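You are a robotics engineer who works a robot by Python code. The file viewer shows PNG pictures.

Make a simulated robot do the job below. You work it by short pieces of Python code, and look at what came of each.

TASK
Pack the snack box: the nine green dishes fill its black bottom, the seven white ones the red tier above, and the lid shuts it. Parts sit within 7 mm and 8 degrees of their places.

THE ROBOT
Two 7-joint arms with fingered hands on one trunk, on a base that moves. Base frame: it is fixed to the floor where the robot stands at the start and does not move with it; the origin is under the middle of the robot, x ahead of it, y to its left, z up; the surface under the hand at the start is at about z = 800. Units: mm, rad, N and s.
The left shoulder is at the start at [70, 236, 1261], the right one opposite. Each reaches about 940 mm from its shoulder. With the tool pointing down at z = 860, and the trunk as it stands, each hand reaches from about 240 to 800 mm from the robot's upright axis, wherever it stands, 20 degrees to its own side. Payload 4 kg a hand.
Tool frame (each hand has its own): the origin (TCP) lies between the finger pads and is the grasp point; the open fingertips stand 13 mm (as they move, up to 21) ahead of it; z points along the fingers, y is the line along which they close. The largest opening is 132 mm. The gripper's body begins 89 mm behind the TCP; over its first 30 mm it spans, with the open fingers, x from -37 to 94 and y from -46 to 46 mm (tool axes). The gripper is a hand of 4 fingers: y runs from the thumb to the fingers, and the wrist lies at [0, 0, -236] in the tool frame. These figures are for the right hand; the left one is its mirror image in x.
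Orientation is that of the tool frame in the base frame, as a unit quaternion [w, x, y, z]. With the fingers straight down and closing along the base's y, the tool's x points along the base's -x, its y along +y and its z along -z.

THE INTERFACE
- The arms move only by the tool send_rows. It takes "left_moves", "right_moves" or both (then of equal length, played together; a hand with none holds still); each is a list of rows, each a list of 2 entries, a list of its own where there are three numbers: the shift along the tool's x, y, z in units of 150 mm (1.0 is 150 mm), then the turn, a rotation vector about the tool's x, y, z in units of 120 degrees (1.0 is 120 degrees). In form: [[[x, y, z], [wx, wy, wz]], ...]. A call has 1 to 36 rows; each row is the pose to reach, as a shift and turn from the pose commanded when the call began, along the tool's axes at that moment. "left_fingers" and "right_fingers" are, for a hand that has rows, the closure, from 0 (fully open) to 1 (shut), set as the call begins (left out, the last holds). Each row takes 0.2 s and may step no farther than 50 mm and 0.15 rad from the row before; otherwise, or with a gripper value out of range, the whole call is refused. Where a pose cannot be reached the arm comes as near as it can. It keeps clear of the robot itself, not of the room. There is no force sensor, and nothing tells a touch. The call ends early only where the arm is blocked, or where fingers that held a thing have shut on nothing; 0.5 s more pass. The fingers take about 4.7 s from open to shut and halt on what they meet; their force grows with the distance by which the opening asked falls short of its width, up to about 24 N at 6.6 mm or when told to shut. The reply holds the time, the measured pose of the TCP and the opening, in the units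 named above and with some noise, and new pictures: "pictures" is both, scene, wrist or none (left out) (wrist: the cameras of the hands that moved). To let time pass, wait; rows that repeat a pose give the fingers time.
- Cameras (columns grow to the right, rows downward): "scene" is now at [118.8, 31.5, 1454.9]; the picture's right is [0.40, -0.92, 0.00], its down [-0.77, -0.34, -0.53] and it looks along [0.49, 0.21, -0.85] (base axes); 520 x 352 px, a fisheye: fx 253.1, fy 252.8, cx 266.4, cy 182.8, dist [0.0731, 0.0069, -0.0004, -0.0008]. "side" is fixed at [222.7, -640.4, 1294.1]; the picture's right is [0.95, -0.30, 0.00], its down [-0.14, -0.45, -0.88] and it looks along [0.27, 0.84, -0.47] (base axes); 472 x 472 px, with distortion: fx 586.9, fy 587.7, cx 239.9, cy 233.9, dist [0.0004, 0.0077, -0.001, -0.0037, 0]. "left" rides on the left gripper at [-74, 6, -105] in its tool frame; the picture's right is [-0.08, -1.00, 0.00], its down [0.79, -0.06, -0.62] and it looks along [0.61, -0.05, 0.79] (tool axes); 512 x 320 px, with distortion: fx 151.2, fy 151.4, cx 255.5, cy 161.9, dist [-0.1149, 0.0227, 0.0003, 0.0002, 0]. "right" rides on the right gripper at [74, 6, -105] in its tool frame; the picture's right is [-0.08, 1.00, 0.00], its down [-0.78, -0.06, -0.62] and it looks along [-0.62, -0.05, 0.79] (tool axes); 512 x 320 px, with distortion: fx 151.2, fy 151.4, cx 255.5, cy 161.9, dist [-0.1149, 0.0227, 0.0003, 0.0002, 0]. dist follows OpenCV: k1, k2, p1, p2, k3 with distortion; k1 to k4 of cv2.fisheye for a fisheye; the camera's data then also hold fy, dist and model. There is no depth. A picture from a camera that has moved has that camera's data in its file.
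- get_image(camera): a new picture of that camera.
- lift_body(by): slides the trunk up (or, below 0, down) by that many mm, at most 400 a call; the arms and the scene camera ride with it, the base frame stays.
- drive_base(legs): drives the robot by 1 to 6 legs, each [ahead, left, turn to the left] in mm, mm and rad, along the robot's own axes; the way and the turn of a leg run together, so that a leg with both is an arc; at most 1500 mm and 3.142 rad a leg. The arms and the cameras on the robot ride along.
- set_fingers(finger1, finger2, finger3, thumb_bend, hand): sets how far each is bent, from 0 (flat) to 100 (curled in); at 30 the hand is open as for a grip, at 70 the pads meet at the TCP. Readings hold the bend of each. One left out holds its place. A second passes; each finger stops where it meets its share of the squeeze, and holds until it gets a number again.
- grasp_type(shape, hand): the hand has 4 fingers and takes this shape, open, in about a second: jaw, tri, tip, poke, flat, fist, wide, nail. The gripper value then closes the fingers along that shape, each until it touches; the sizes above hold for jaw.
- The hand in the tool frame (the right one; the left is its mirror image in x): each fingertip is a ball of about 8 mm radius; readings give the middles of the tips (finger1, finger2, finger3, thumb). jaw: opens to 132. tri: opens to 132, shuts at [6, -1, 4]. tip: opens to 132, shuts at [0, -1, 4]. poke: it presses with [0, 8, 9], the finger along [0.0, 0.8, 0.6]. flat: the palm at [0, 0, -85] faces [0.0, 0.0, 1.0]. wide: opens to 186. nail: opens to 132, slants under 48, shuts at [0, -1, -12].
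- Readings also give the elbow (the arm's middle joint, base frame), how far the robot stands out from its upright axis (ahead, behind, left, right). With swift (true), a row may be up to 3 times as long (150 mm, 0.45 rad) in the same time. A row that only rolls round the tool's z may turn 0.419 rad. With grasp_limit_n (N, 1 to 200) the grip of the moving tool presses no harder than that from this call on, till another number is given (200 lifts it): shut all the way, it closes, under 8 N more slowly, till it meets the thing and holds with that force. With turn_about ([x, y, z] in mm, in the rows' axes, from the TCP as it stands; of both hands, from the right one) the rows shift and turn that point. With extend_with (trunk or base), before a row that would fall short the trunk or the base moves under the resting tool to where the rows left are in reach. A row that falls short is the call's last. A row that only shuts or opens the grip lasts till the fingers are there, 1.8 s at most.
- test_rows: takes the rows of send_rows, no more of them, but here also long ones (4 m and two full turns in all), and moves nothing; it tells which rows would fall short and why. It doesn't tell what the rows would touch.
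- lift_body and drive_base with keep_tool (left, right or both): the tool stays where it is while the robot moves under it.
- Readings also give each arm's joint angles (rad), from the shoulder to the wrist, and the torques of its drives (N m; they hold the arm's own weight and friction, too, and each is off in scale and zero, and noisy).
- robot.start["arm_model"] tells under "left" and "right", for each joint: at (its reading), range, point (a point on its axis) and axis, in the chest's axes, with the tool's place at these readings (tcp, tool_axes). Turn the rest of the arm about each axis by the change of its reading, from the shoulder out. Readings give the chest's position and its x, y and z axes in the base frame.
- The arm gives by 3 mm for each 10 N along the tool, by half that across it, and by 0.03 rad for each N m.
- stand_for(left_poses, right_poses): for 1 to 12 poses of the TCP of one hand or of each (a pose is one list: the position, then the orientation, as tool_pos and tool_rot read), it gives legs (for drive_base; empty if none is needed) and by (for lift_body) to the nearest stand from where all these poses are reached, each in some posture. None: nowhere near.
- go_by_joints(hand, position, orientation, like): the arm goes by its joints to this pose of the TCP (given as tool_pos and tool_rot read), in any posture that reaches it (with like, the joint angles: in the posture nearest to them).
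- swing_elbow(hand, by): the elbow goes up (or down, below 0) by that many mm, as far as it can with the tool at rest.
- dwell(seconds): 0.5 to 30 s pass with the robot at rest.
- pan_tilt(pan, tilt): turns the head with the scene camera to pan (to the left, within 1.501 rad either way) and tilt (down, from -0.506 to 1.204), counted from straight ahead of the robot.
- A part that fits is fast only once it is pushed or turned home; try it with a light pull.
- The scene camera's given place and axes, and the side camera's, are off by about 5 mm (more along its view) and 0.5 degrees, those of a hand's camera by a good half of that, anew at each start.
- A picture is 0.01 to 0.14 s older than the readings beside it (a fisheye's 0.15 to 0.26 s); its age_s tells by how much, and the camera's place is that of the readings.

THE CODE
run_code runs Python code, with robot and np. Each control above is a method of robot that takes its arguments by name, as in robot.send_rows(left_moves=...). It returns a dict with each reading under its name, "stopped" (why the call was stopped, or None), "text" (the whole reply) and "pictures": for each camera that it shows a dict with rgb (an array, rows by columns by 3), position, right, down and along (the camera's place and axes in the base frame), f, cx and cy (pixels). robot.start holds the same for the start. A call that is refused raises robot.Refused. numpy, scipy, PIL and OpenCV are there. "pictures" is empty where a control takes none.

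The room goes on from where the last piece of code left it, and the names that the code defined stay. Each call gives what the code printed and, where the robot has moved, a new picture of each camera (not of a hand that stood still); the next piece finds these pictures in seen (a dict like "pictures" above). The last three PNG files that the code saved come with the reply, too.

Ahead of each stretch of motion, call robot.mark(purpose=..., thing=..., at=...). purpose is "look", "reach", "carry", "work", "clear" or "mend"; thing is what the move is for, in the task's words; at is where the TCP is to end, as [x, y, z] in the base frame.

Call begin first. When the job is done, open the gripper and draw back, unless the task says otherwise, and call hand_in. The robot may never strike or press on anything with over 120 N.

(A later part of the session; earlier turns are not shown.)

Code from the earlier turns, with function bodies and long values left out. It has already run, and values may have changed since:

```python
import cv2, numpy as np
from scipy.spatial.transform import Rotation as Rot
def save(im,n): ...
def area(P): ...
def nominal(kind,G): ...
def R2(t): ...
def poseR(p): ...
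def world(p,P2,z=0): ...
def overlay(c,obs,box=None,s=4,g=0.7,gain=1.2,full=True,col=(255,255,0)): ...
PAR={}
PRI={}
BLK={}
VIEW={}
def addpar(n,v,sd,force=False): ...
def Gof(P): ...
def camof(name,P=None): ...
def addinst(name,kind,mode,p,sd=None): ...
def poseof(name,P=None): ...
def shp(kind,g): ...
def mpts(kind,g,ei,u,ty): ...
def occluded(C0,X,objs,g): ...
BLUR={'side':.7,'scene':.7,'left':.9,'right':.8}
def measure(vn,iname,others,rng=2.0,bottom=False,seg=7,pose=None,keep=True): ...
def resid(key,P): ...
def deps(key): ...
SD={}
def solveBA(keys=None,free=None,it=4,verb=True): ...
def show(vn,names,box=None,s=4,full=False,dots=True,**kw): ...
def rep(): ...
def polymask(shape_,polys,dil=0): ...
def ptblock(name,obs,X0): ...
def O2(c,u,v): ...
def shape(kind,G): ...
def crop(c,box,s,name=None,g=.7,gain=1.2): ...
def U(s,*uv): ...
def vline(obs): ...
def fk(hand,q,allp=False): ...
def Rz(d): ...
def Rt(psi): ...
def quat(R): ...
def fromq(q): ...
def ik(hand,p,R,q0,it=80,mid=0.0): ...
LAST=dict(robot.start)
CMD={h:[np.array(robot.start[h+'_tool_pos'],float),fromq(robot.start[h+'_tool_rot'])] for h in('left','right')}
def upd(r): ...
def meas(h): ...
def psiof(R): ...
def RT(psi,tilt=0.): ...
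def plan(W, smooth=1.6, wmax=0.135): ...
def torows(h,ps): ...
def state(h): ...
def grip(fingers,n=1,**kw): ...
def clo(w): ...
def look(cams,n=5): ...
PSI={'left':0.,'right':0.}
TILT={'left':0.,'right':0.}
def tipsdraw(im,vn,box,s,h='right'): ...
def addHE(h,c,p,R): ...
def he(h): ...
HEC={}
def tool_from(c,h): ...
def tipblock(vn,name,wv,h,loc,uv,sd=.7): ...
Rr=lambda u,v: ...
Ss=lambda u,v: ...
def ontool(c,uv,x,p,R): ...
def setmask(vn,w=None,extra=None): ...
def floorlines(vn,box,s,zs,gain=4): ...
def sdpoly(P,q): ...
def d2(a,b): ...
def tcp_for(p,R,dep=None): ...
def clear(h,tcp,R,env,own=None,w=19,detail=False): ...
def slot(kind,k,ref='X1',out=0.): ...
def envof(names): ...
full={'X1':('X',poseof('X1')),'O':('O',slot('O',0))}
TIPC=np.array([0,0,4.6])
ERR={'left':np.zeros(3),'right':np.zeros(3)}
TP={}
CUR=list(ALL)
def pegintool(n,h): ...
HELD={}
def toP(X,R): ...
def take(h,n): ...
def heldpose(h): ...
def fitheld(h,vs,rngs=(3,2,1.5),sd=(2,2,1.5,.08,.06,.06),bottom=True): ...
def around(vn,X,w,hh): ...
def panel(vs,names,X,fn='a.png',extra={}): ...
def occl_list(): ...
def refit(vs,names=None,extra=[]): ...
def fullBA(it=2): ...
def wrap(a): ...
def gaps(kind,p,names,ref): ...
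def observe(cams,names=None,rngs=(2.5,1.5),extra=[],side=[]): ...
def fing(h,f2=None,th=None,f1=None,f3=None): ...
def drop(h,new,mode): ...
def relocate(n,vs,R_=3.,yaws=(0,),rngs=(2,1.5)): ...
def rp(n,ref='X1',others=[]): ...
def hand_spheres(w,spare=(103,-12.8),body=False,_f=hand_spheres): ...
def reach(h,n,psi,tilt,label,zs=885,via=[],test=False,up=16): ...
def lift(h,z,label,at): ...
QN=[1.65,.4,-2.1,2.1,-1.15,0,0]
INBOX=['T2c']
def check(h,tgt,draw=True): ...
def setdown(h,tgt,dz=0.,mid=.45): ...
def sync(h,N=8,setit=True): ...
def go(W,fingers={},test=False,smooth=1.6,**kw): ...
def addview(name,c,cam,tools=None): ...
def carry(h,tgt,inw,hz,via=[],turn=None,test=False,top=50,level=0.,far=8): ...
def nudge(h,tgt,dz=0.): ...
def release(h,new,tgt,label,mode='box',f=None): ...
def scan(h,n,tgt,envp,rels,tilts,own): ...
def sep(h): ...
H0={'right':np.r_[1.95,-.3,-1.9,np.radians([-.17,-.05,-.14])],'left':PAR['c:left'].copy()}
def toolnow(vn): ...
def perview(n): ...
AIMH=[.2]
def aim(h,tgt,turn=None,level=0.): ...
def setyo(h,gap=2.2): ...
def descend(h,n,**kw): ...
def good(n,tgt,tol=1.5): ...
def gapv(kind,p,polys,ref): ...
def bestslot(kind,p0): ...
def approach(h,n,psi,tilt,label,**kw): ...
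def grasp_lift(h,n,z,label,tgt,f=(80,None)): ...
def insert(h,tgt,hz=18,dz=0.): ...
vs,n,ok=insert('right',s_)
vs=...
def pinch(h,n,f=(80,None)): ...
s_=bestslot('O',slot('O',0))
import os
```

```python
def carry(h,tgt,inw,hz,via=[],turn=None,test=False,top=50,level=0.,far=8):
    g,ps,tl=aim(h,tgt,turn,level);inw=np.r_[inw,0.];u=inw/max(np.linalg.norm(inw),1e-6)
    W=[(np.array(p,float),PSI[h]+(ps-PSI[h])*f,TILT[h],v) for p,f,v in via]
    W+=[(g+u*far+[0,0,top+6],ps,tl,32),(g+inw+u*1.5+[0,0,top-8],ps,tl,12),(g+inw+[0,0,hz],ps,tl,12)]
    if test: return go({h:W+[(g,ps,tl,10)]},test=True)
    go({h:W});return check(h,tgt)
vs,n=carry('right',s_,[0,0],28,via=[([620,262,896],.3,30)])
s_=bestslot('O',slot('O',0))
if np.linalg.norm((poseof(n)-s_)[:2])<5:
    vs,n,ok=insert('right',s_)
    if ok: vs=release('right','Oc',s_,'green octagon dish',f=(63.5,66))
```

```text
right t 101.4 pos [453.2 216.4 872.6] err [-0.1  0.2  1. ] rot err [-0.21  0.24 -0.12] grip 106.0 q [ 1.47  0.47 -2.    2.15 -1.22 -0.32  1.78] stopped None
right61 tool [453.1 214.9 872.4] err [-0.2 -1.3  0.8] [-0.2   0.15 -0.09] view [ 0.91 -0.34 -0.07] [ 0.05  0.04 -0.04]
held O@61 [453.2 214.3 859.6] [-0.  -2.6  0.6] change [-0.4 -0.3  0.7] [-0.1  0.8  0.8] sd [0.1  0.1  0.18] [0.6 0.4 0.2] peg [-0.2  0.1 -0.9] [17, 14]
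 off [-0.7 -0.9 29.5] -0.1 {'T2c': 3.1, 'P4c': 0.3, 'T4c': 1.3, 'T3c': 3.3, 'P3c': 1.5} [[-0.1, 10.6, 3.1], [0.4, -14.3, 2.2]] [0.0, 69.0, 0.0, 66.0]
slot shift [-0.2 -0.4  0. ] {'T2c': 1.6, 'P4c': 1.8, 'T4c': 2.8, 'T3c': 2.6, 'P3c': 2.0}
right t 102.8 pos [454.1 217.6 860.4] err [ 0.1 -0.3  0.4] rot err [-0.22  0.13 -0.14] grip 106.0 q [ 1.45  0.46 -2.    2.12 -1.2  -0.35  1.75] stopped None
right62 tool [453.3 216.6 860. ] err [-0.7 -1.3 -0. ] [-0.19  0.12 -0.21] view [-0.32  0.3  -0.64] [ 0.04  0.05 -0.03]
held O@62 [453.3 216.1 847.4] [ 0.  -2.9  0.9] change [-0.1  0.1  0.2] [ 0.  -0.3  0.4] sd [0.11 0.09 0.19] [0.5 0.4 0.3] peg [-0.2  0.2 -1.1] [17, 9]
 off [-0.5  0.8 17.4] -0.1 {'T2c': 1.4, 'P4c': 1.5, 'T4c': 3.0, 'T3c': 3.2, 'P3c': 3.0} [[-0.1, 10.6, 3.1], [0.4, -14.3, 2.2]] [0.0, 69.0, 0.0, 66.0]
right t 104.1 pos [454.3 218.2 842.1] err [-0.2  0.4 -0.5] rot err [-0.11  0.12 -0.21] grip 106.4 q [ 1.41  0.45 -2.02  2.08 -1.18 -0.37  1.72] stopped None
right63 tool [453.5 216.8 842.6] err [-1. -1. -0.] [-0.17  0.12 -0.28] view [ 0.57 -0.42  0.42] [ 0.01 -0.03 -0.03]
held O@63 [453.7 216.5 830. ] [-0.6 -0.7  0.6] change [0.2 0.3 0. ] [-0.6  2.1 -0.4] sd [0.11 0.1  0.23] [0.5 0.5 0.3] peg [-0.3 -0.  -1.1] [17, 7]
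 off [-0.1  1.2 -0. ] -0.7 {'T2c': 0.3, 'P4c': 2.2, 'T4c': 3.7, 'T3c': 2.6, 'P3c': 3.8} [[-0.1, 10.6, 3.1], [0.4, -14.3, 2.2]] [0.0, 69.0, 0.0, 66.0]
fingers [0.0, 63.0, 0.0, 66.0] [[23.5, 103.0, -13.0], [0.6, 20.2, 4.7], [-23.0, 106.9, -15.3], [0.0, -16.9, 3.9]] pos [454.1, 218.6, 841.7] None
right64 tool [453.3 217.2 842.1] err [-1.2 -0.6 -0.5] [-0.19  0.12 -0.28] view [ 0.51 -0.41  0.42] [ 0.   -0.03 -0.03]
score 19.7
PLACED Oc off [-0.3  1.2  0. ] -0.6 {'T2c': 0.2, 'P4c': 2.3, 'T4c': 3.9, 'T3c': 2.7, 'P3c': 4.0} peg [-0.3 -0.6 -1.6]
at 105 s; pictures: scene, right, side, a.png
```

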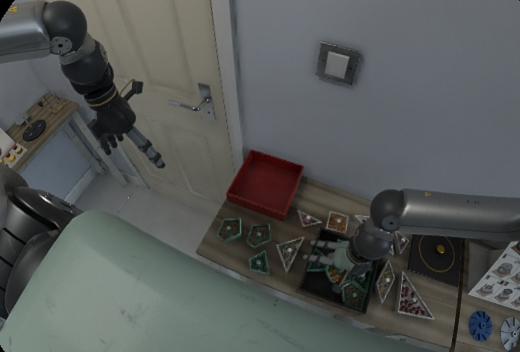

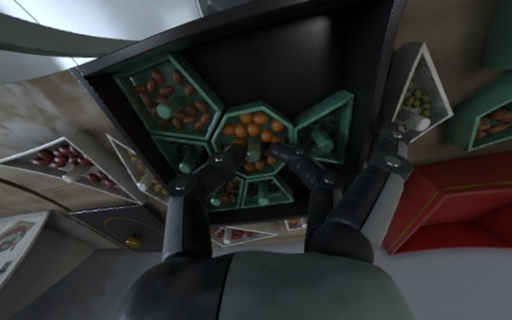

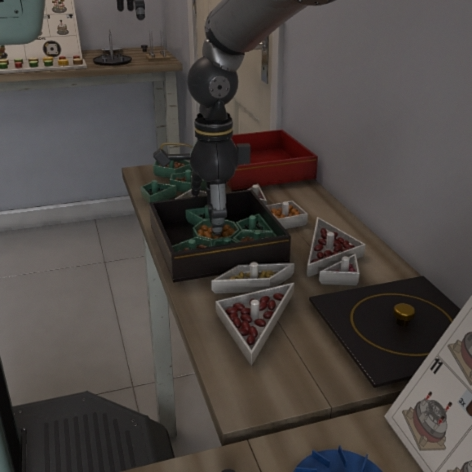

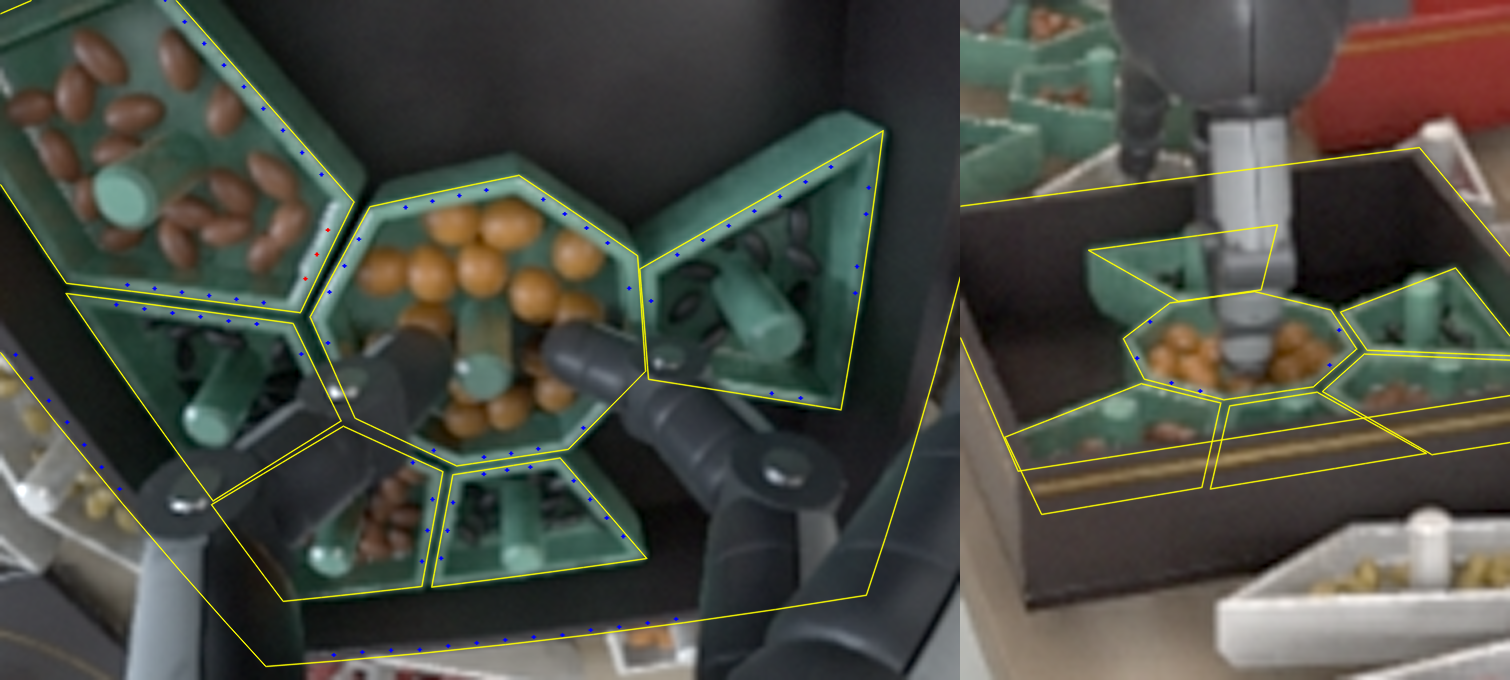

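```python
fullBA();TIPC[1]=0
for n_ in INBOX: rp(n_,'X1',INBOX)
for kd,k in (('P',0),('P',1),('T',2)): bestslot(kd,slot(kd,k,out=.4))
scan('left','P1',slot('P',0),full,[130,135],(0,),'P0')
scan('left','P2',slot('P',1),full,[45,70,115,125],(0,),'P1')
scan('left','T1',slot('T',2),full,[190,195],(0,),'T2')
ch=np.array(LAST['chest position'])
for p in [(450,558,900),(468,469,850),(389,437,850),(508,270,870),(400,270,870),(390,216,870)]:
    q,e,el=ik('left',np.array(p)-ch,Rt(0),QN,mid=.1);print(p,q.round(2),round(e,1),(el+ch).round(0),'psi0',round(-np.degrees(q[6])))
pp=np.degrees(poseof('P1')[3])+135
go({'left':[([450,560,900],pp,0,38),([508,270,870],135,0,38)]},test=True)
```

```text
n 11136 med|r| 0.38 out 0.01
G {'L': 179.99, 'd': 1.14, 'a': 38.01, 'h': 23.19, 'W': 192.18, 'H': 50.31, 'tw': 5.5, 't': 2.7, 'cb': 2.22} [0.15 0.02 0.04 0.2  0.13 0.21 0.   0.   0.15]
Z [799.83   7.12   4.12  50.    54.  ] [0.48 0.03 0.03 4.   5.  ]
scene [4.83 0.55 0.25] [ 0.3   0.53 -0.14] sd [0.6  0.65 0.68] [0.06 0.06 0.06]
side [1.45 2.83 3.78] [ 0.16 -0.   -0.09] sd [0.65 0.45 0.69] [0.02 0.05 0.03]
left [ 2.51  2.29 -3.51] [ 0.03  0.24 -0.15] sd [0.72 0.78 0.83] [0.12 0.1  0.1 ]
right [ 1.31 -0.5  -2.61] [-0.2  -0.09 -0.08] sd [0.21 0.32 0.42] [0.03 0.03 0.04]
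st [ 0.23 -0.   -0.08] [-0.02 -0.04 -0.02]
T2c [457.  278.4 830.1] [90.1  0.   0. ] {'left': 2.7, 'Oc': 0.4}
P4c [399.9 160.9 830.1] [-178.9    0.     0. ] {'near': 1.2, 'right': 0.9, 'T4c': 2.8, 'Oc': 2.4}
T4c [454.3 150.1 830.1] [-89.3   0.    0. ] {'right': 0.0, 'P4c': 2.8, 'P3c': 0.7, 'Oc': 4.0}
T3c [518.4 213.7 830.1] [0.2 0.  0. ] {'far': 1.4, 'P3c': 2.9, 'Oc': 2.8}
P3c [507.7 159.1 830.1] [-90.2   0.    0. ] {'far': 2.5, 'right': -0.5, 'T4c': 0.7, 'T3c': 2.9, 'Oc': 4.0}
Oc [453.8 216.2 830.1] [-0.4  0.   0. ] {'T2c': 0.4, 'P4c': 2.4, 'T4c': 4.0, 'T3c': 2.8, 'P3c': 4.0}
slot shift [ 1.  -1.5  0.1] {'far': 0.4, 'left': 2.9, 'T2c': 1.0, 'T3c': 2.3, 'Oc': 2.1}
slot shift [-0.1  0.   0. ] {'left': 1.4, 'near': 1.4, 'T2c': 4.6, 'Oc': 1.7}
slot shift [0.  0.6 0. ] {'near': 1.4, 'P4c': 2.5, 'Oc': 2.0}
130 psi   66  43.2 P2    1|  6.2 X1 1
135 psi   71  44.0 X2    1|  7.6 X1 1
45 psi  -18  12.3 X2    2|  4.8 X1 0
70 psi    7  12.4 P1    3|  3.0 X1 1
115 psi   52  21.1 P1    2|  3.7 X1 1
125 psi   62  30.8 P1    2|  5.8 X1 1
190 psi  132  20.7 P2    1|  3.1 X1 3
195 psi  137  20.9 P2    1|  3.5 P2 1
(450, 558, 900) [ 1.53  0.93 -2.    2.3  -1.23 -0.32 -1.83] 0.0 [ 406.  819. 1309.] psi0 105
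(468, 469, 850) [ 1.41  0.6  -1.99  2.1  -1.18 -0.36 -1.69] 0.0 [ 474.  730. 1271.] psi0 97
(389, 437, 850) [ 1.39  0.45 -2.08  2.26 -1.2  -0.49 -1.38] 0.0 [ 495.  682. 1260.] psi0 79
(508, 270, 870) [ 1.51 -0.01 -1.99  1.68 -1.16 -0.1  -1.46] 0.0 [ 523.  526. 1300.] psi0 84
(400, 270, 870) [ 1.51 -0.08 -2.02  1.95 -1.17 -0.22 -1.13] 0.0 [ 519.  499. 1296.] psi0 65
(390, 216, 870) [ 1.47 -0.23 -1.98  1.81 -1.21 -0.18 -1.12] 0.0 [ 506.  451. 1287.] psi0 64
19 rows left hand would fall short: row 11, 12, 13, 14, 15, 16, 17, 18, 19 (row 11: joint 1, 2 at its end (1 is at the shoulder); short by 21.0 mm and 0.087 rad; the last pose is in reach with the trunk moved by -350.0 mm; with extend_with the robot looks for a place from which the rows are in reach)
left fingertips at the last pose, as now bent (base frame): [[440.0, 234.0, 865.0], [456.0, 218.0, 865.0], [472.0, 201.0, 865.0], [562.0, 324.0, 866.0]]
at 105 s; pictures: scene, side
```

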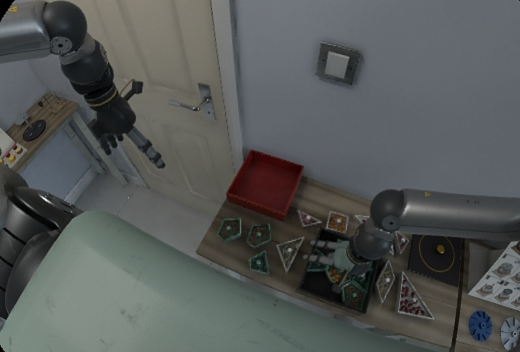

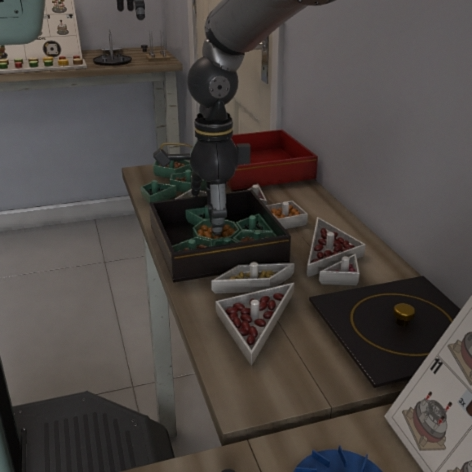

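```python
qt,e,el=ik('left',np.array([450,560,950])-ch,Rt(pp),QN,mid=.1);q0=np.array(LAST['left_joint angles']);print(q0,qt.round(2),e)
for u in np.linspace(0,1,9):
    t,R,ps_,ax=fk('left',q0+(qt-q0)*u);print((t+ch).round(0),np.degrees(np.arccos(-R[2,2])).round(0),(ps_[3]+ch).round(0))
robot.mark(purpose='clear',thing='green octagon dish',at=[610.,40.,920.])
c=CMD['right'][0]
r=go({'right':[(c+[0,0,18],PSI['right'],0,9),(np.r_[c[:2],885],PSI['right'],0,20),([610,40,920],0,0,35)]})
vs=observe(['right','side','scene'],side=INBOX)
for n_ in INBOX: rp(n_,'X1',INBOX)
```

```text
[ 0.227  2.206 -0.271  2.389 -1.098  0.414 -2.384] [ 1.73  0.95 -2.04  2.39 -1.26 -0.18 -0.5 ] 4.42938600908768e-10
code68:4: RuntimeWarning: invalid value encountered in arccos
  t,R,ps_,ax=fk('left',q0+(qt-q0)*u);print((t+ch).round(0),np.degrees(np.arccos(-R[2,2])).round(0),(ps_[3]+ch).round(0))
[ 419.  751. 1120.] nan [ 161.  841. 1532.]
[ 414.  741. 1084.] 7.0 [ 143.  872. 1477.]
[ 416.  710. 1047.] 13.0 [ 145.  893. 1419.]
[ 422.  666. 1015.] 18.0 [ 168.  904. 1367.]
[428. 618. 992.] 20.0 [ 206.  905. 1327.]
[431. 576. 975.] 20.0 [ 256.  896. 1305.]
[432. 548. 962.] 17.0 [ 309.  878. 1302.]
[437. 542. 953.] 10.0 [ 360.  854. 1318.]
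[450. 560. 950.] nan [ 402.  823. 1353.]
right t 108.3 pos [608.5  40.9 918.9] err [-1.5  0.9 -1.1] rot err [0.11 0.23 0.11] grip 108.1 q [ 1.66  0.84 -2.01  1.78 -1.19 -0.02  0.93] stopped None
right65 tool [607.6  39.8 920.2] err [-2.4 -0.2  0.2] [-0.06  0.04 -0.06] view [ 1.15 -1.45 -1.35] [-0.17 -0.08 -0.03]
T2c [457.  278.4 830.1] [90.1  0.   0. ] {'left': 2.7, 'Oc': 0.3}
P4c [399.9 160.9 830.1] [-178.9    0.     0. ] {'near': 1.2, 'right': 0.9, 'T4c': 2.8, 'Oc': 2.5}
T4c [454.3 150.1 830.1] [-89.3   0.    0. ] {'right': 0.0, 'P4c': 2.8, 'P3c': 1.1, 'Oc': 4.1}
T3c [518.5 213.8 830.1] [0.3 0.  0. ] {'far': 1.4, 'P3c': 2.6, 'Oc': 2.8}
P3c [508.1 159.3 830.1] [-90.2   0.    0. ] {'far': 2.1, 'right': -0.3, 'T4c': 1.1, 'T3c': 2.6, 'Oc': 4.2}
Oc [453.8 216.2 830.1] [-0.4  0.   0. ] {'T2c': 0.3, 'P4c': 2.5, 'T4c': 4.1, 'T3c': 2.8, 'P3c': 4.2}
at 108 s; pictures: scene, right, side
```

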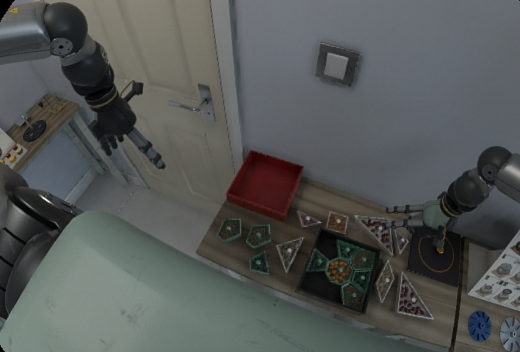

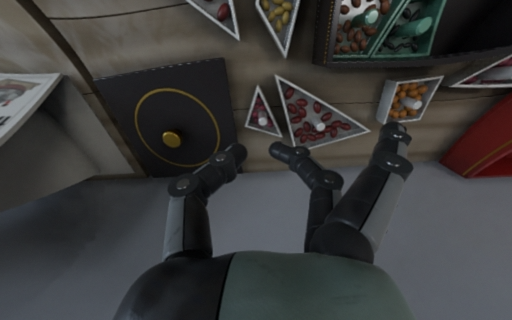

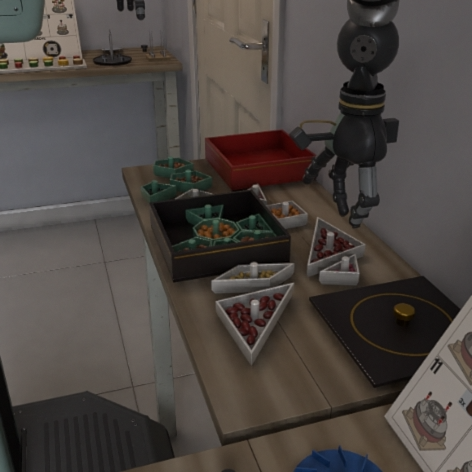

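```python
o=poseof('P1');robot.mark(purpose='reach',thing='green pentagon dish',at=[float(o[0]),float(o[1]),837.])
fing('left',63.5,65.5,0,0)
r=upd(robot.go_by_joints(hand='left',position=[float(o[0]),float(o[1]),935.],orientation=[float(x) for x in quat(Rt(pp))],like=[float(x) for x in qt]))
print(r['stopped']);CMD['left']=[np.r_[o[:2],935.],Rt(pp)];PSI['left']=pp;TILT['left']=0;state('left');sync('left',setit=False);print(LAST['left_fingertips'],LAST['left_bend'])
HEC['left']=(HEC['right'][0]*[-1,1,1],np.diag([-1.,1,1])@HEC['right'][1]@np.diag([-1.,1,1]))
H0['left']=PAR['c:left'].copy()
vs=observe(['left','side','scene'])
for v in vs: VIEW[v]['tools']['left']=TP['left']+(np.array(LAST['left_fingertips']),)
b=(90,60,390,260);save(tipsdraw(show(vs[0],['P1','P2','T1','X2'],b,5,True,gain=1.5),vs[0],b,5,'left'),'b.png')
b=(110,50,230,190);save(tipsdraw(show(vs[1],['P1'],b,8,True,gain=1.5),vs[1],b,8,'left'),'a.png')
```

```text
fingers [0.0, 62.0, 0.0, 66.0] [[-23.2, 103.5, -12.2], [0.3, 19.5, 6.2], [23.4, 103.4, -13.6], [-0.3, -18.2, 4.5]] pos [422.4, 750.6, 1118.4] None
None
left t 114.0 pos [446.5 557.2 935.2] err [-0.9 -0.9  0.2] rot err [-0.23  0.12  0.  ] grip 110.0 q [ 1.73  0.92 -2.12  2.39 -1.2  -0.24 -0.5 ] stopped None
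sync left [447.51 558.08 934.93] vs CMD [ 0.08  0.01 -0.07] [-0.01  0.   -0.01] rms 0.27 tips [ 0.1  0.5 -0.8  0.3 -0.3 -0.1 -0.4  0.7  0.4  0.2  0.3 -0.5]
[[-23.2, 103.5, -12.2], [-0.2, 19.3, 5.2], [23.4, 103.4, -13.6], [-0.3, -18.2, 4.5]] [0.0, 63.0, 0.0, 65.0]
left66 tool [447.5 557.8 934.2] err [ 0.  -0.3 -0.8] [-0.15  0.06 -0.09] view [-0.33 -0.11  0.42] [ 0.02 -0.06 -0.09]
at 114 s; pictures: scene, left, side, b.png, a.png
```

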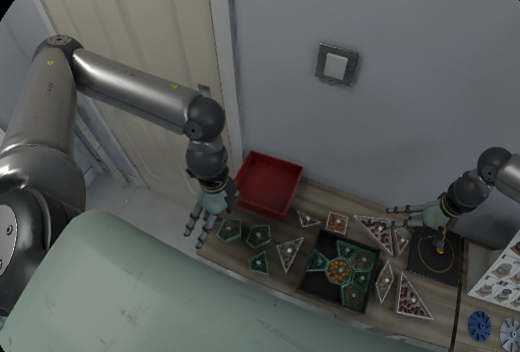

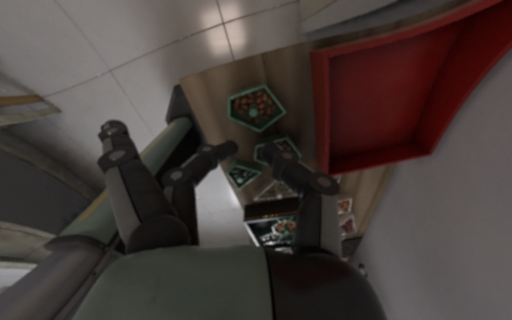

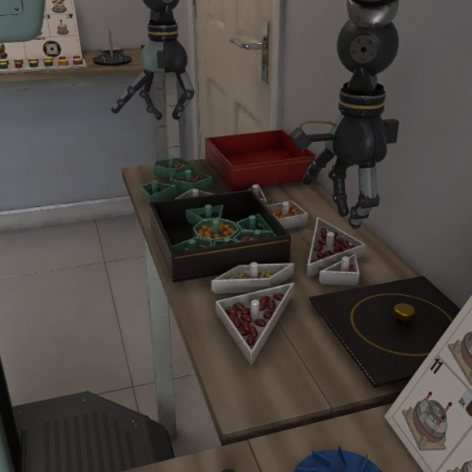

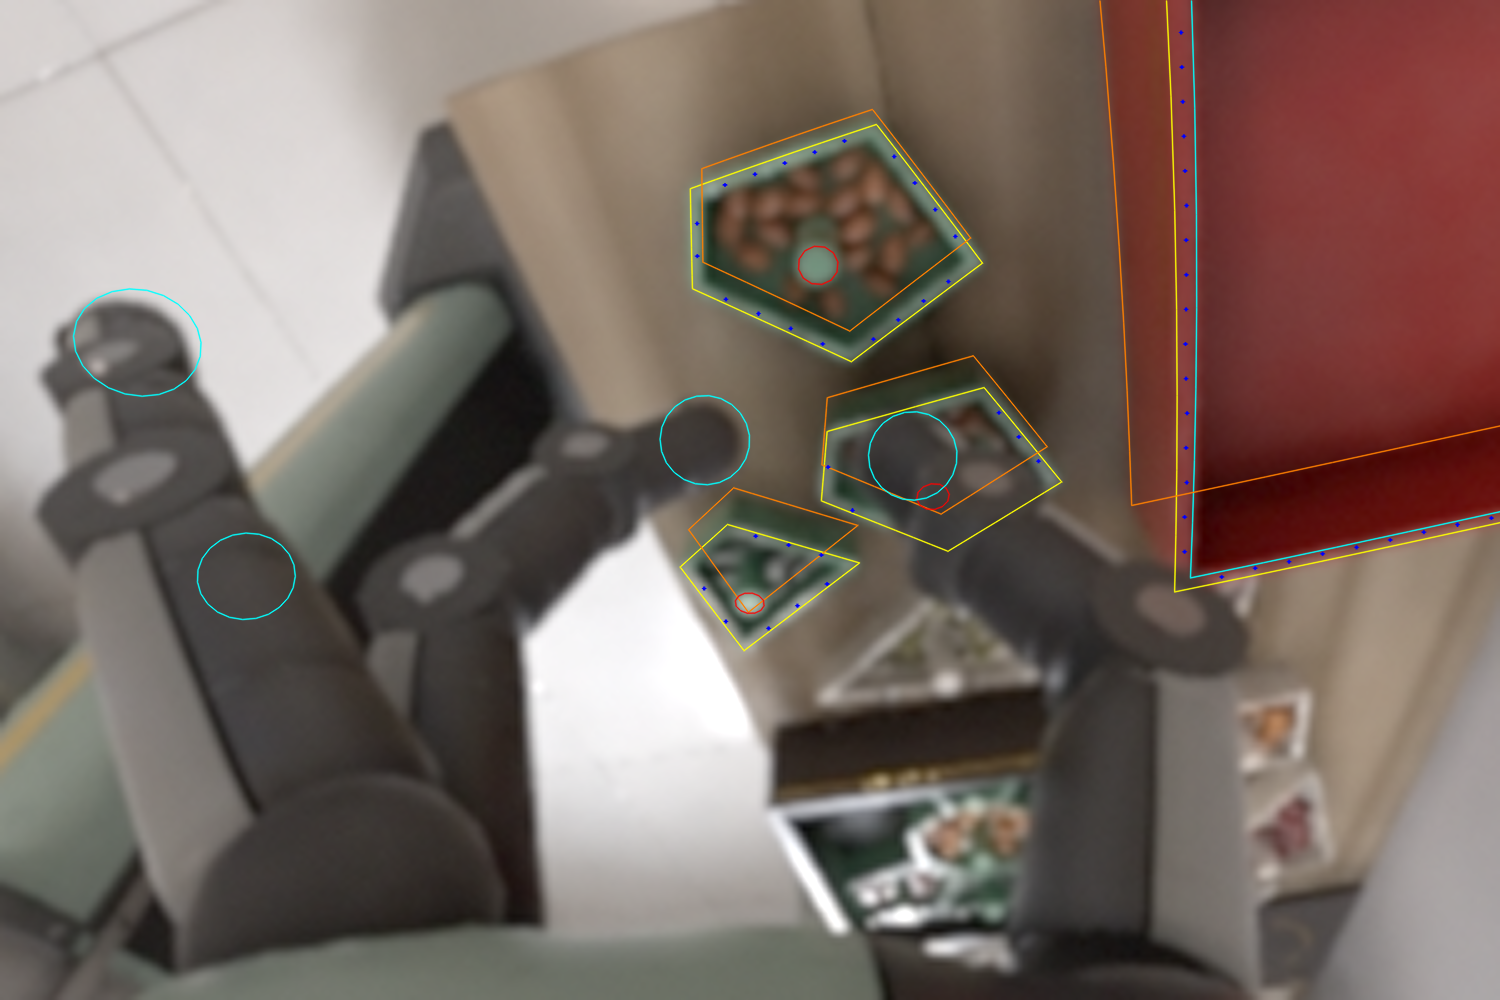

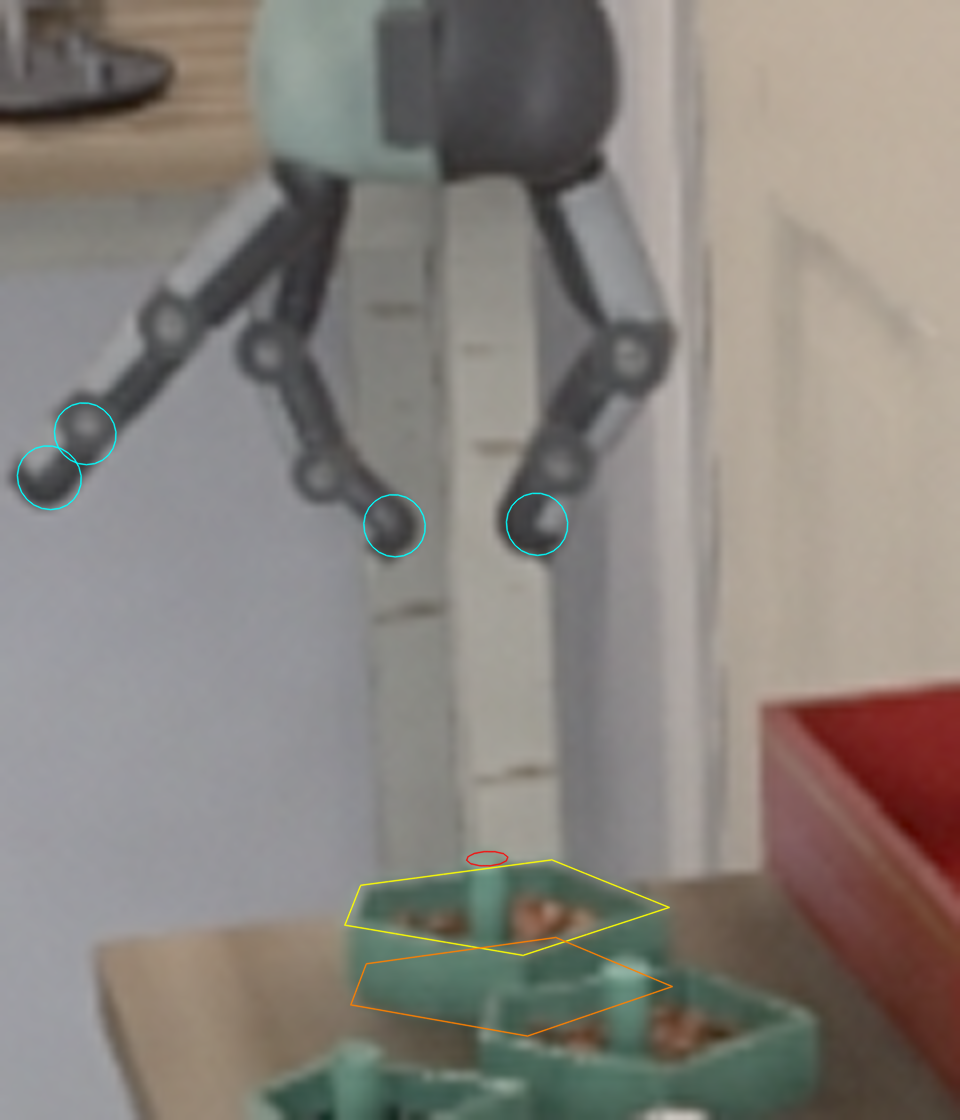

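```python
Lp=lambda u,v:U(5,u,v)+[90,60]
for nm,loc,a in [('f1',[-23,103.3,-12.7],(124,352)),('f2',[0,19.6,5.2],(697,446)),('th',[0,-18.4,4.3],(903,463))]:
    tipblock(vs[0],nm,vs[0],'left',loc,Lp(*a),sd=.5)
def tipblock_fix():
    for k in [k for k in BLK if k[0]=='left66' and k[1].startswith('tip:')]:
        f0=BLK[k]['fn']
        def fn(P,f0=f0):
            Q=dict(P);Q['v:left66']=np.zeros(6);Q['st1']=np.zeros(6);return f0(Q)
        BLK[k]=dict(fn=fn,deps=['c:left'])
tipblock_fix();BLUR['left']=1.0
solveBA([k for k in BLK if k[0].startswith('left')],['c:left']+[k for k in PAR if k.startswith('v:left')],it=3)
H0['left']=PAR['c:left'].copy();print(H0['left'][:3],np.degrees(H0['left'][3:]),SD['c:left'][:3],[resid(k,PAR).round(1) for k in BLK if k[0]=='left66' and 'tip' in k[1]])
print(toolnow(vs[0])[0],ERR['left'])
setyo('left');g=tcp_for(poseof('P1'),Rt(pp))
go({'left':[(g+[0,0,20],pp,0,22)]},grasp_limit_n=12)
vs=observe(['left','side']);print(pegintool('P1','left'))
for v in vs: VIEW[v]['tools']['left']=TP['left']+(np.array(LAST['left_fingertips']),)
b=(170,90,330,200);i1=tipsdraw(show(vs[0],['P1'],b,6,True,gain=1.8),vs[0],b,6,'left')
b=(130,120,220,186);i2=tipsdraw(show(vs[1],['P1'],b,10,True,gain=1.5),vs[1],b,10,'left');save(np.hstack([i1,i2]),'a.png')
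```

```text
n 345 med|r| 0.58 out 0.0
[ 3.56832422  1.43413347 -2.78949128] [ 0.05870557  0.31956034 -0.13387886] [0.3062097  0.28736232 0.38929451] [array([ 1.2, -0.6]), array([-0.7, -0.2]), array([ 1.4, -0.2])]
[446.19303583 557.8026685  935.32377661] [-1.23525156 -0.27047964  0.32377661]
left t 115.4 pos [443.9 558.1 857.2] err [-2.7 -0.2 -0.6] rot err [-0.13  0.19 -0.16] grip 110.0 q [ 1.53  0.88 -2.17  2.24 -1.06 -0.4  -0.63] stopped None
left67 tool [444.  557.6 858.5] err [-2.6 -0.7  0.7] [-0.07  0.04 -0.27] view [-0.69  0.31 -1.65] [ 0.14 -0.04  0.12]
[-1.5 -3.1 21.8]
at 115 s; pictures: scene, left, side, a.png
```

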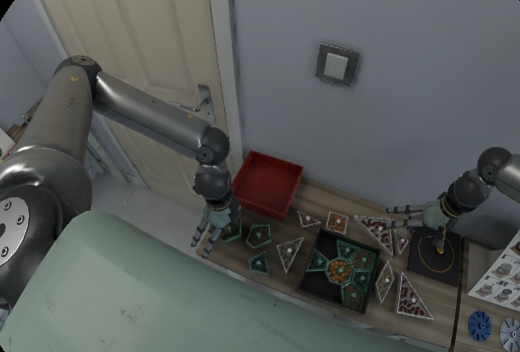

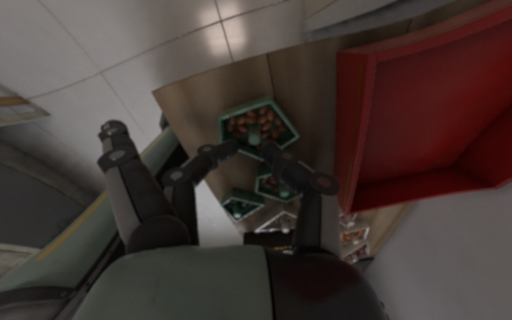

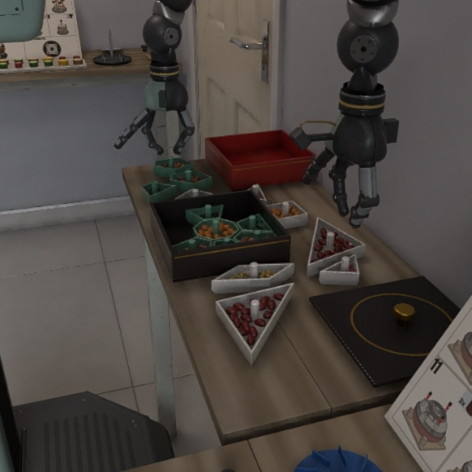

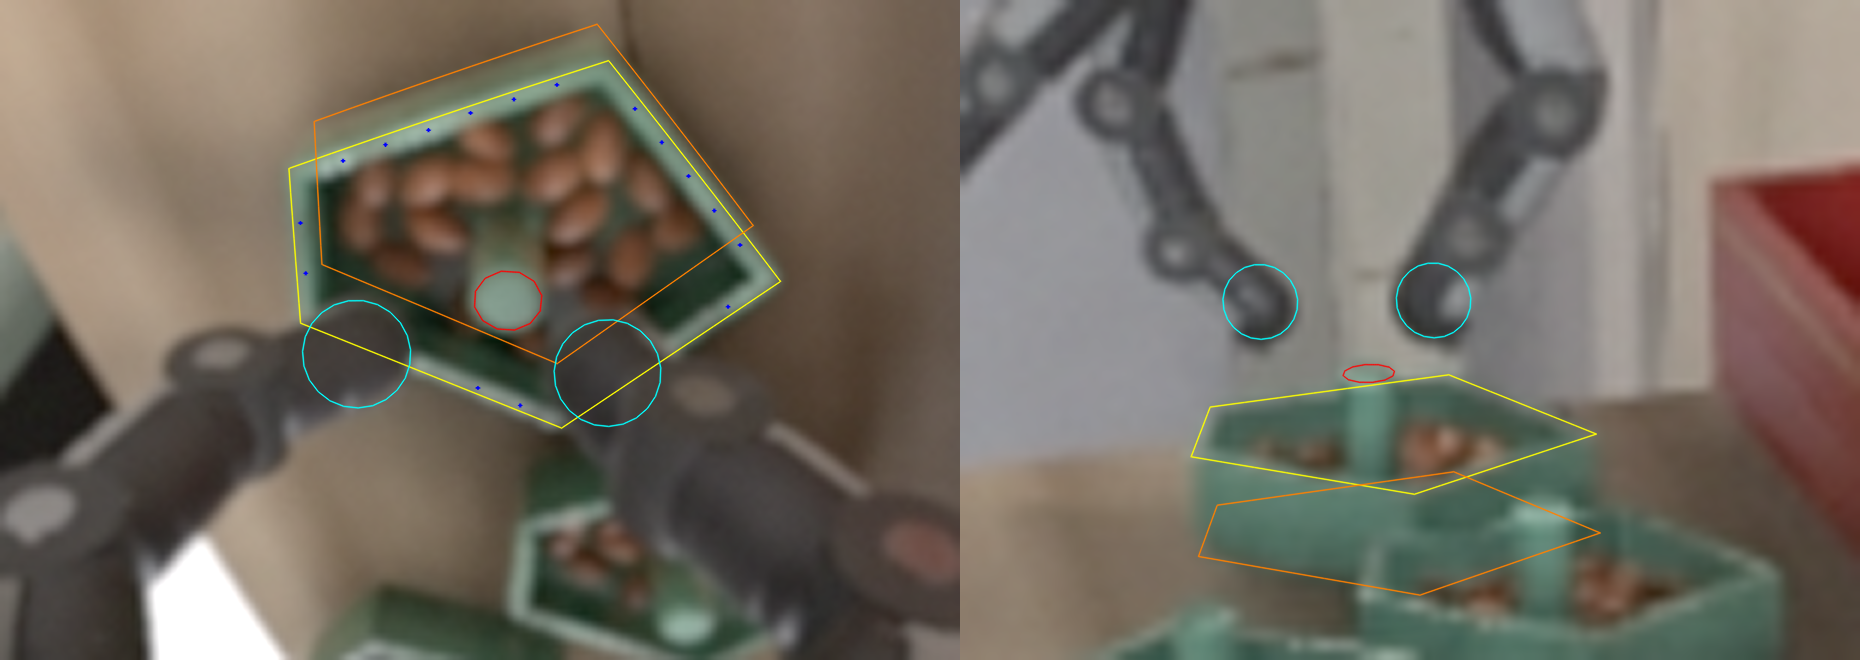

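```python
s_=bestslot('P',slot('P',0,out=.4))
vs=descend('left','P1');e=pegintool('P1','left')
if abs(e[0])<1.7 and -1.2<e[2]<2.3: grasp_lift('left','P1',885,'green pentagon dish',s_,f=(80,67.5))
```

```text
slot shift [ 1.  -1.4  0.1] {'far': 0.4, 'left': 2.8, 'T2c': 1.0, 'T3c': 2.2, 'Oc': 2.0}
left t 116.5 pos [448.1 558.6 837.2] err [-1.1 -0.4  0.1] rot err [-0.23  0.12 -0.16] grip 110.0 q [ 1.49  0.87 -2.18  2.19 -1.02 -0.41 -0.67] stopped None
left68 tool [447.2 558.3 837.6] err [-2.  -0.7  0.5] [-0.08 -0.01 -0.25] view [-0.73  0.01 -0.49] [ 0.05 -0.15  0.07]
 peg [ 0.2 -0.3  0.9] [[-0.2, 19.3, 5.2], [-0.3, -18.2, 4.5]]
fingers [0.0, 70.0, 0.0, 67.0] [[-23.2, 103.5, -12.2], [0.8, 10.2, 3.0], [23.4, 103.4, -13.6], [-0.2, -14.5, 4.2]] pos [448.2, 558.6, 837.3] None
left69 tool [447.  558.  837.9] err [-2.1 -1.   0.8] [-0.01 -0.11 -0.12] view [-1.14  0.46 -0.55] [ 0.14 -0.05 -0.01]
 sep 24.7
held P1@69 [448.8 557.1 822.8] [-63.3   0.1   0.1] change [ 2.2 -1.1 -0.2] [-0.   0.1  0.1] sd [0.09 0.14 0.24] [0.3 0.4 0.5] peg [ 0.4 -2.   1.4] [19, 8]
left t 119.2 pos [449.8 558.7 886.7] err [ 0.6 -0.3  1.7] rot err [-0.07  0.09 -0.09] grip 107.4 q [ 1.6   0.91 -2.13  2.3  -1.13 -0.34 -0.59] stopped None
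left70 tool [447.9 559.  886.8] err [-1.3  0.   1.8] [-0.22  0.08 -0.19] view [ 0.02 -1.04 -1.53] [-0.07 -0.09  0.02]
[[0.8, 10.2, 3.0], [-0.2, -14.5, 4.2]]
held P1@70 [448.9 558.1 871.6] [-63.3   1.1   3.2] change [-0.7  0.1 -0.1] [-0.   1.2  2.9] sd [0.1  0.16 0.26] [0.3 0.5 0.5] peg [ 0.6 -2.1  1.5] [17, 9]
 sep 24.7
at 119 s; pictures: scene, left, side, a.png
```

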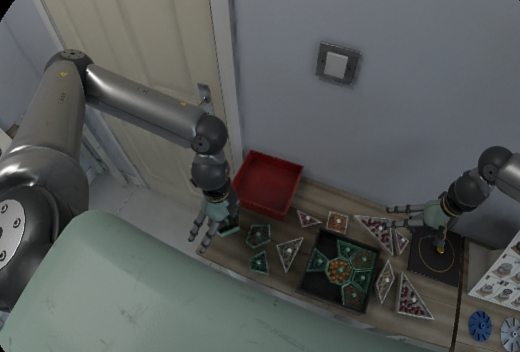

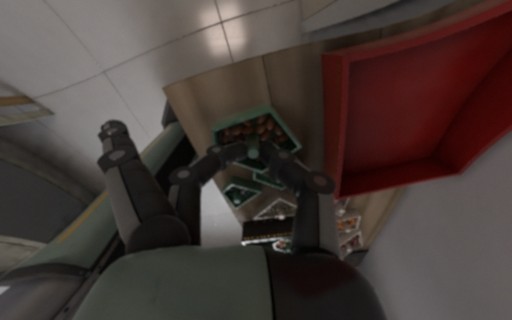

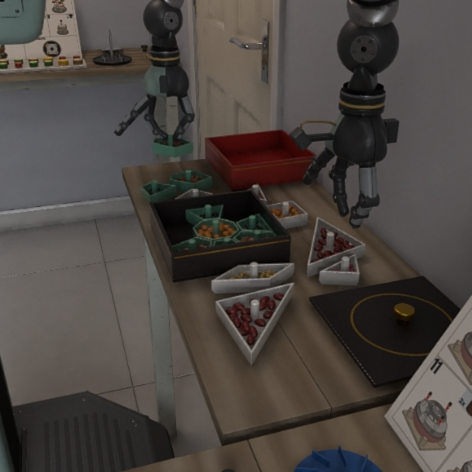

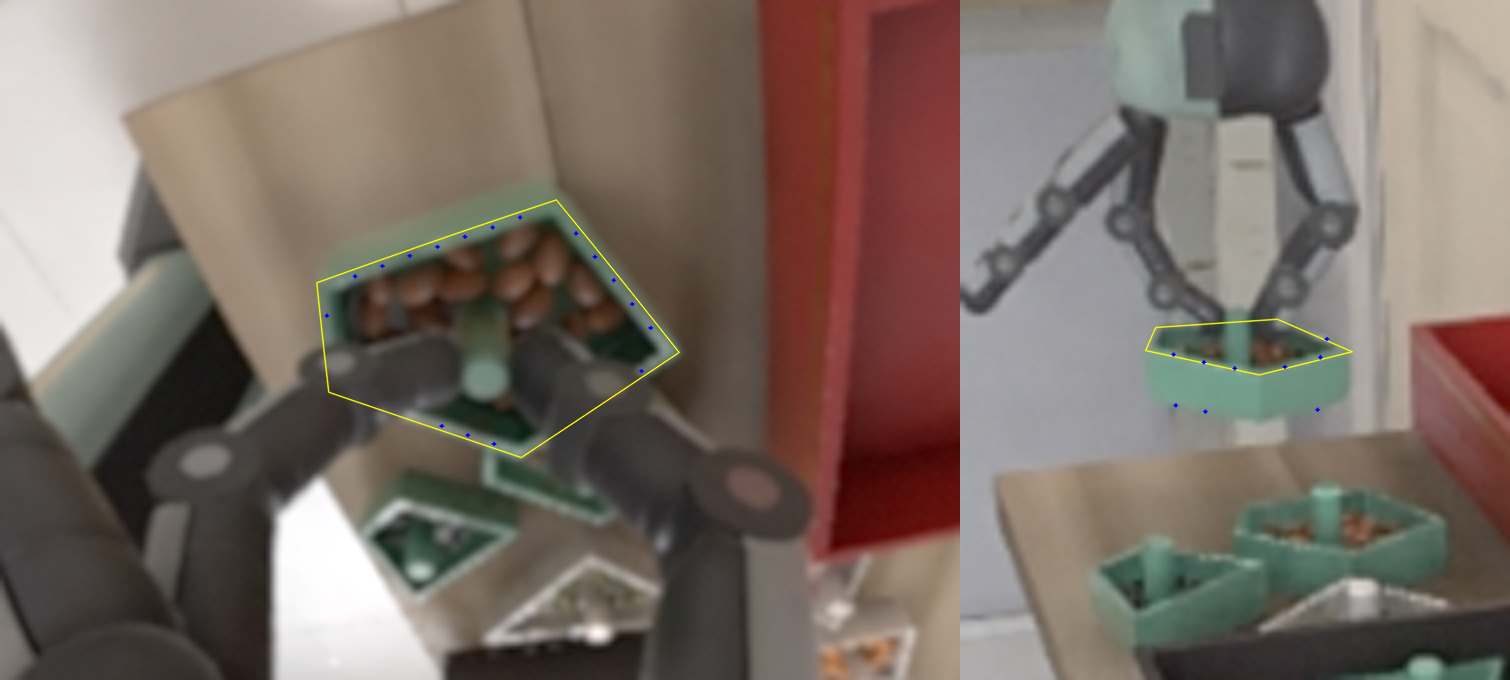

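```python
vs,n=carry('left',s_,[-3.5,-2],29,via=[([462,480,902],.3,30)],top=53)
s_=bestslot('P',slot('P',0,out=.4))
```

```text
left t 123.2 pos [505.8 267.7 874.1] err [ 0.3  1.1 -0.2] rot err [-0.3  -0.12 -0.12] grip 107.4 q [ 1.52 -0.   -1.98  1.71 -1.17 -0.11  0.92] stopped None
left71 tool [504.9 266.2 874.9] err [-0.6 -0.5  0.6] [-0.11 -0.03 -0.1 ] view [-0.52 -0.37 -1.94] [ 0.18 -0.12  0.05]
held P1@71 [506.3 267.1 859.3] [ 0.5 -3.4  1.6] change [ 0.2  0.4 -0.4] [ 0.2 -1.1 -1. ] sd [0.21 0.1  0.35] [0.3 0.7 0.5] peg [ 0.  -2.5  1.9] [17, 7]
 off [-3.4 -1.4 29.2] 0.3 {'far': 4.1, 'left': 4.8, 'T2c': -1.8, 'T3c': 1.8, 'Oc': -2.2} [[0.8, 10.2, 3.0], [-0.2, -14.5, 4.2]] [0.0, 70.0, 0.0, 68.0]
slot shift [ 1.  -1.4  0.1] {'far': 0.4, 'left': 2.8, 'T2c': 1.0, 'T3c': 2.3, 'Oc': 1.9}
at 123 s; pictures: scene, left, side, a.png
```

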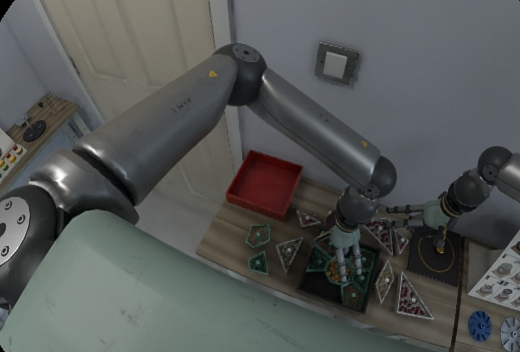

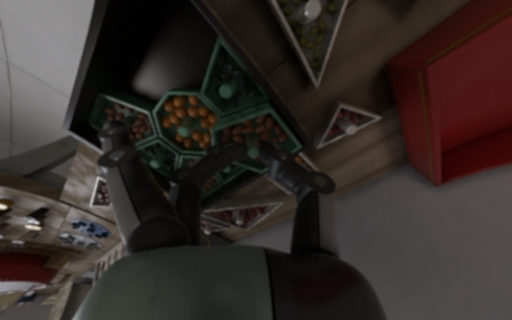

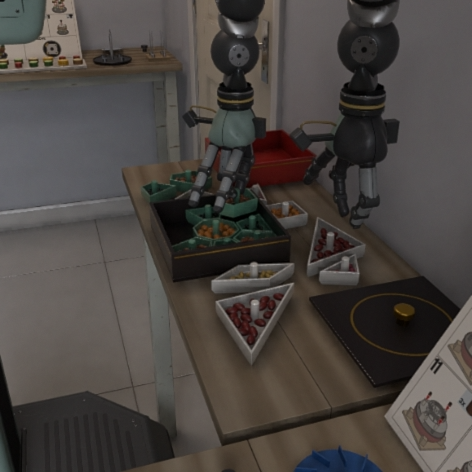

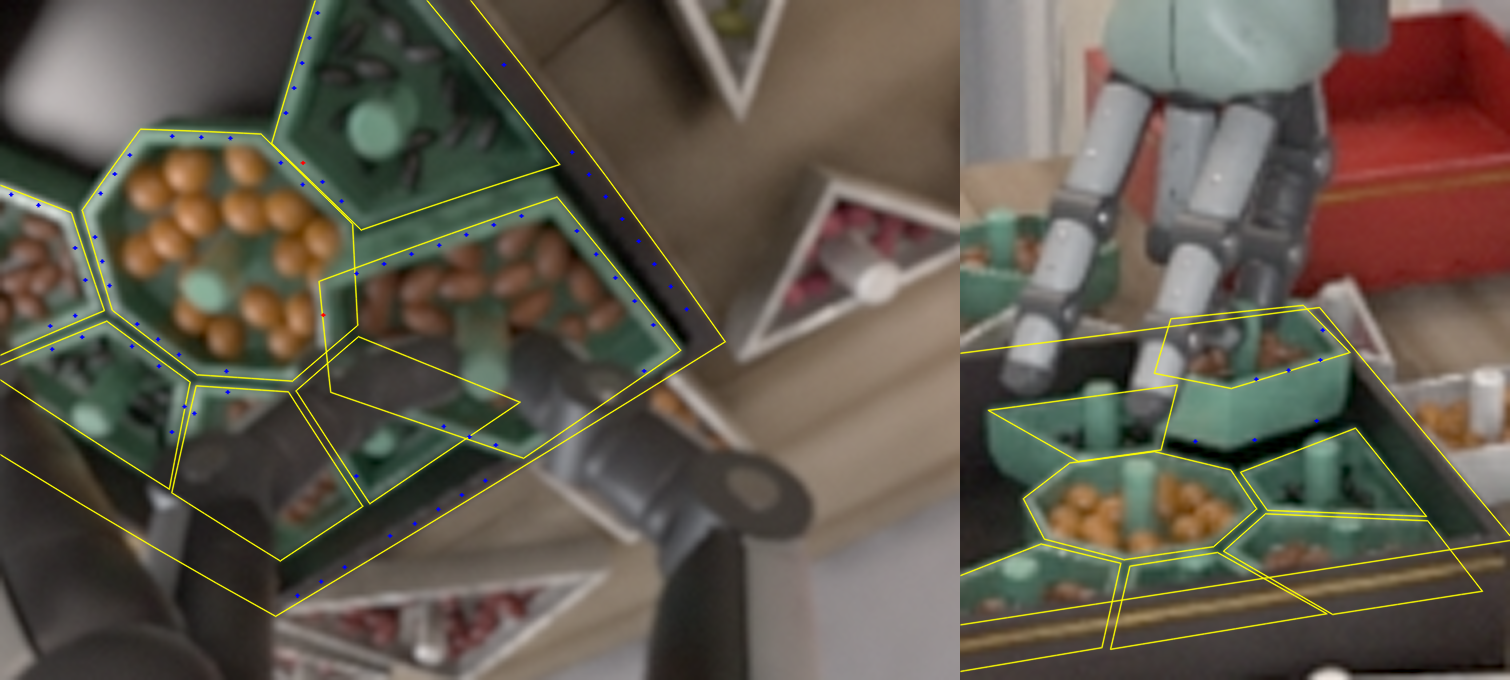

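```python
s_[0]-=.3;AIMH[0]=.5
vs,n,ok=insert('left',s_)
if ok: vs=release('left','P1c',s_,'green pentagon dish',f=(63.5,65.5))
```

```text
left t 124.4 pos [508.5 268.1 862.5] err [-0.4 -0.7 -0.6] rot err [-0.11  0.04  0.  ] grip 107.4 q [ 1.5  -0.   -1.99  1.68 -1.16 -0.12  0.89] stopped None
left72 tool [507.3 267.9 863.5] err [-1.6 -0.9  0.4] [ 0.11  0.14 -0.13] view [-0.46 -0.26 -1.34] [ 0.2  -0.13  0.03]
held P1@72 [508.3 268.7 848.7] [-0.4 -2.5  2.3] change [-0.4 -0.2  0.8] [-0.6  0.7  0.5] sd [0.22 0.12 0.43] [0.4 0.8 0.6] peg [ 0.  -2.1  1.1] [16, 4]
 off [-1.1  0.1 18.6] -0.6 {'far': 2.1, 'left': 3.1, 'T2c': -0.9, 'T3c': 2.4, 'Oc': 0.5} [[0.8, 10.2, 3.0], [-0.2, -14.5, 4.2]] [0.0, 70.0, 0.0, 68.0]
left t 125.7 pos [509.8 269.7 844.9] err [-0.2  0.7  0.4] rot err [ 0.11 -0.04  0.06] grip 107.1 q [ 1.47 -0.01 -2.01  1.64 -1.13 -0.14  0.87] stopped None
left73 tool [508.9 268.9 845.1] err [-1.1 -0.2  0.7] [ 0.08  0.19 -0.04] view [-0.19 -0.56 -1.15] [ 0.05 -0.03  0.  ]
held P1@73 [509.8 270.  830.6] [ 0.1 -0.6  3.2] change [0.  0.2 0.2] [0.  1.9 0.9] sd [0.26 0.44 1.06] [1.  1.9 1.3] peg [ 0.3 -2.1  0.9] [11, 1]
 off [0.4 1.4 0.4] -0.1 {'far': 1.0, 'left': 1.6, 'T2c': 0.1, 'T3c': 3.6, 'Oc': 2.5} [[0.8, 10.2, 3.0], [-0.2, -14.5, 4.2]] [0.0, 70.0, 0.0, 68.0]
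fingers [0.0, 63.0, 0.0, 65.0] [[-23.2, 103.5, -12.2], [0.2, 19.7, 5.7], [23.4, 103.4, -13.6], [-0.5, -18.1, 4.3]] pos [509.7, 269.6, 844.6] None
left74 tool [509.  268.9 845.2] err [-1.  -0.2  0.7] [ 0.07  0.18 -0.04] view [-0.04 -0.25 -1.31] [ 0.07 -0.02  0.01]
score 11.5
PLACED P1c off [1.3 2.4 0. ] 0.1 {'far': -0.6, 'left': 0.3, 'T2c': 1.0, 'T3c': 4.2, 'Oc': 4.4} peg [-0.3 -2.7  1.3]
at 127 s; pictures: scene, left, side, a.png
```

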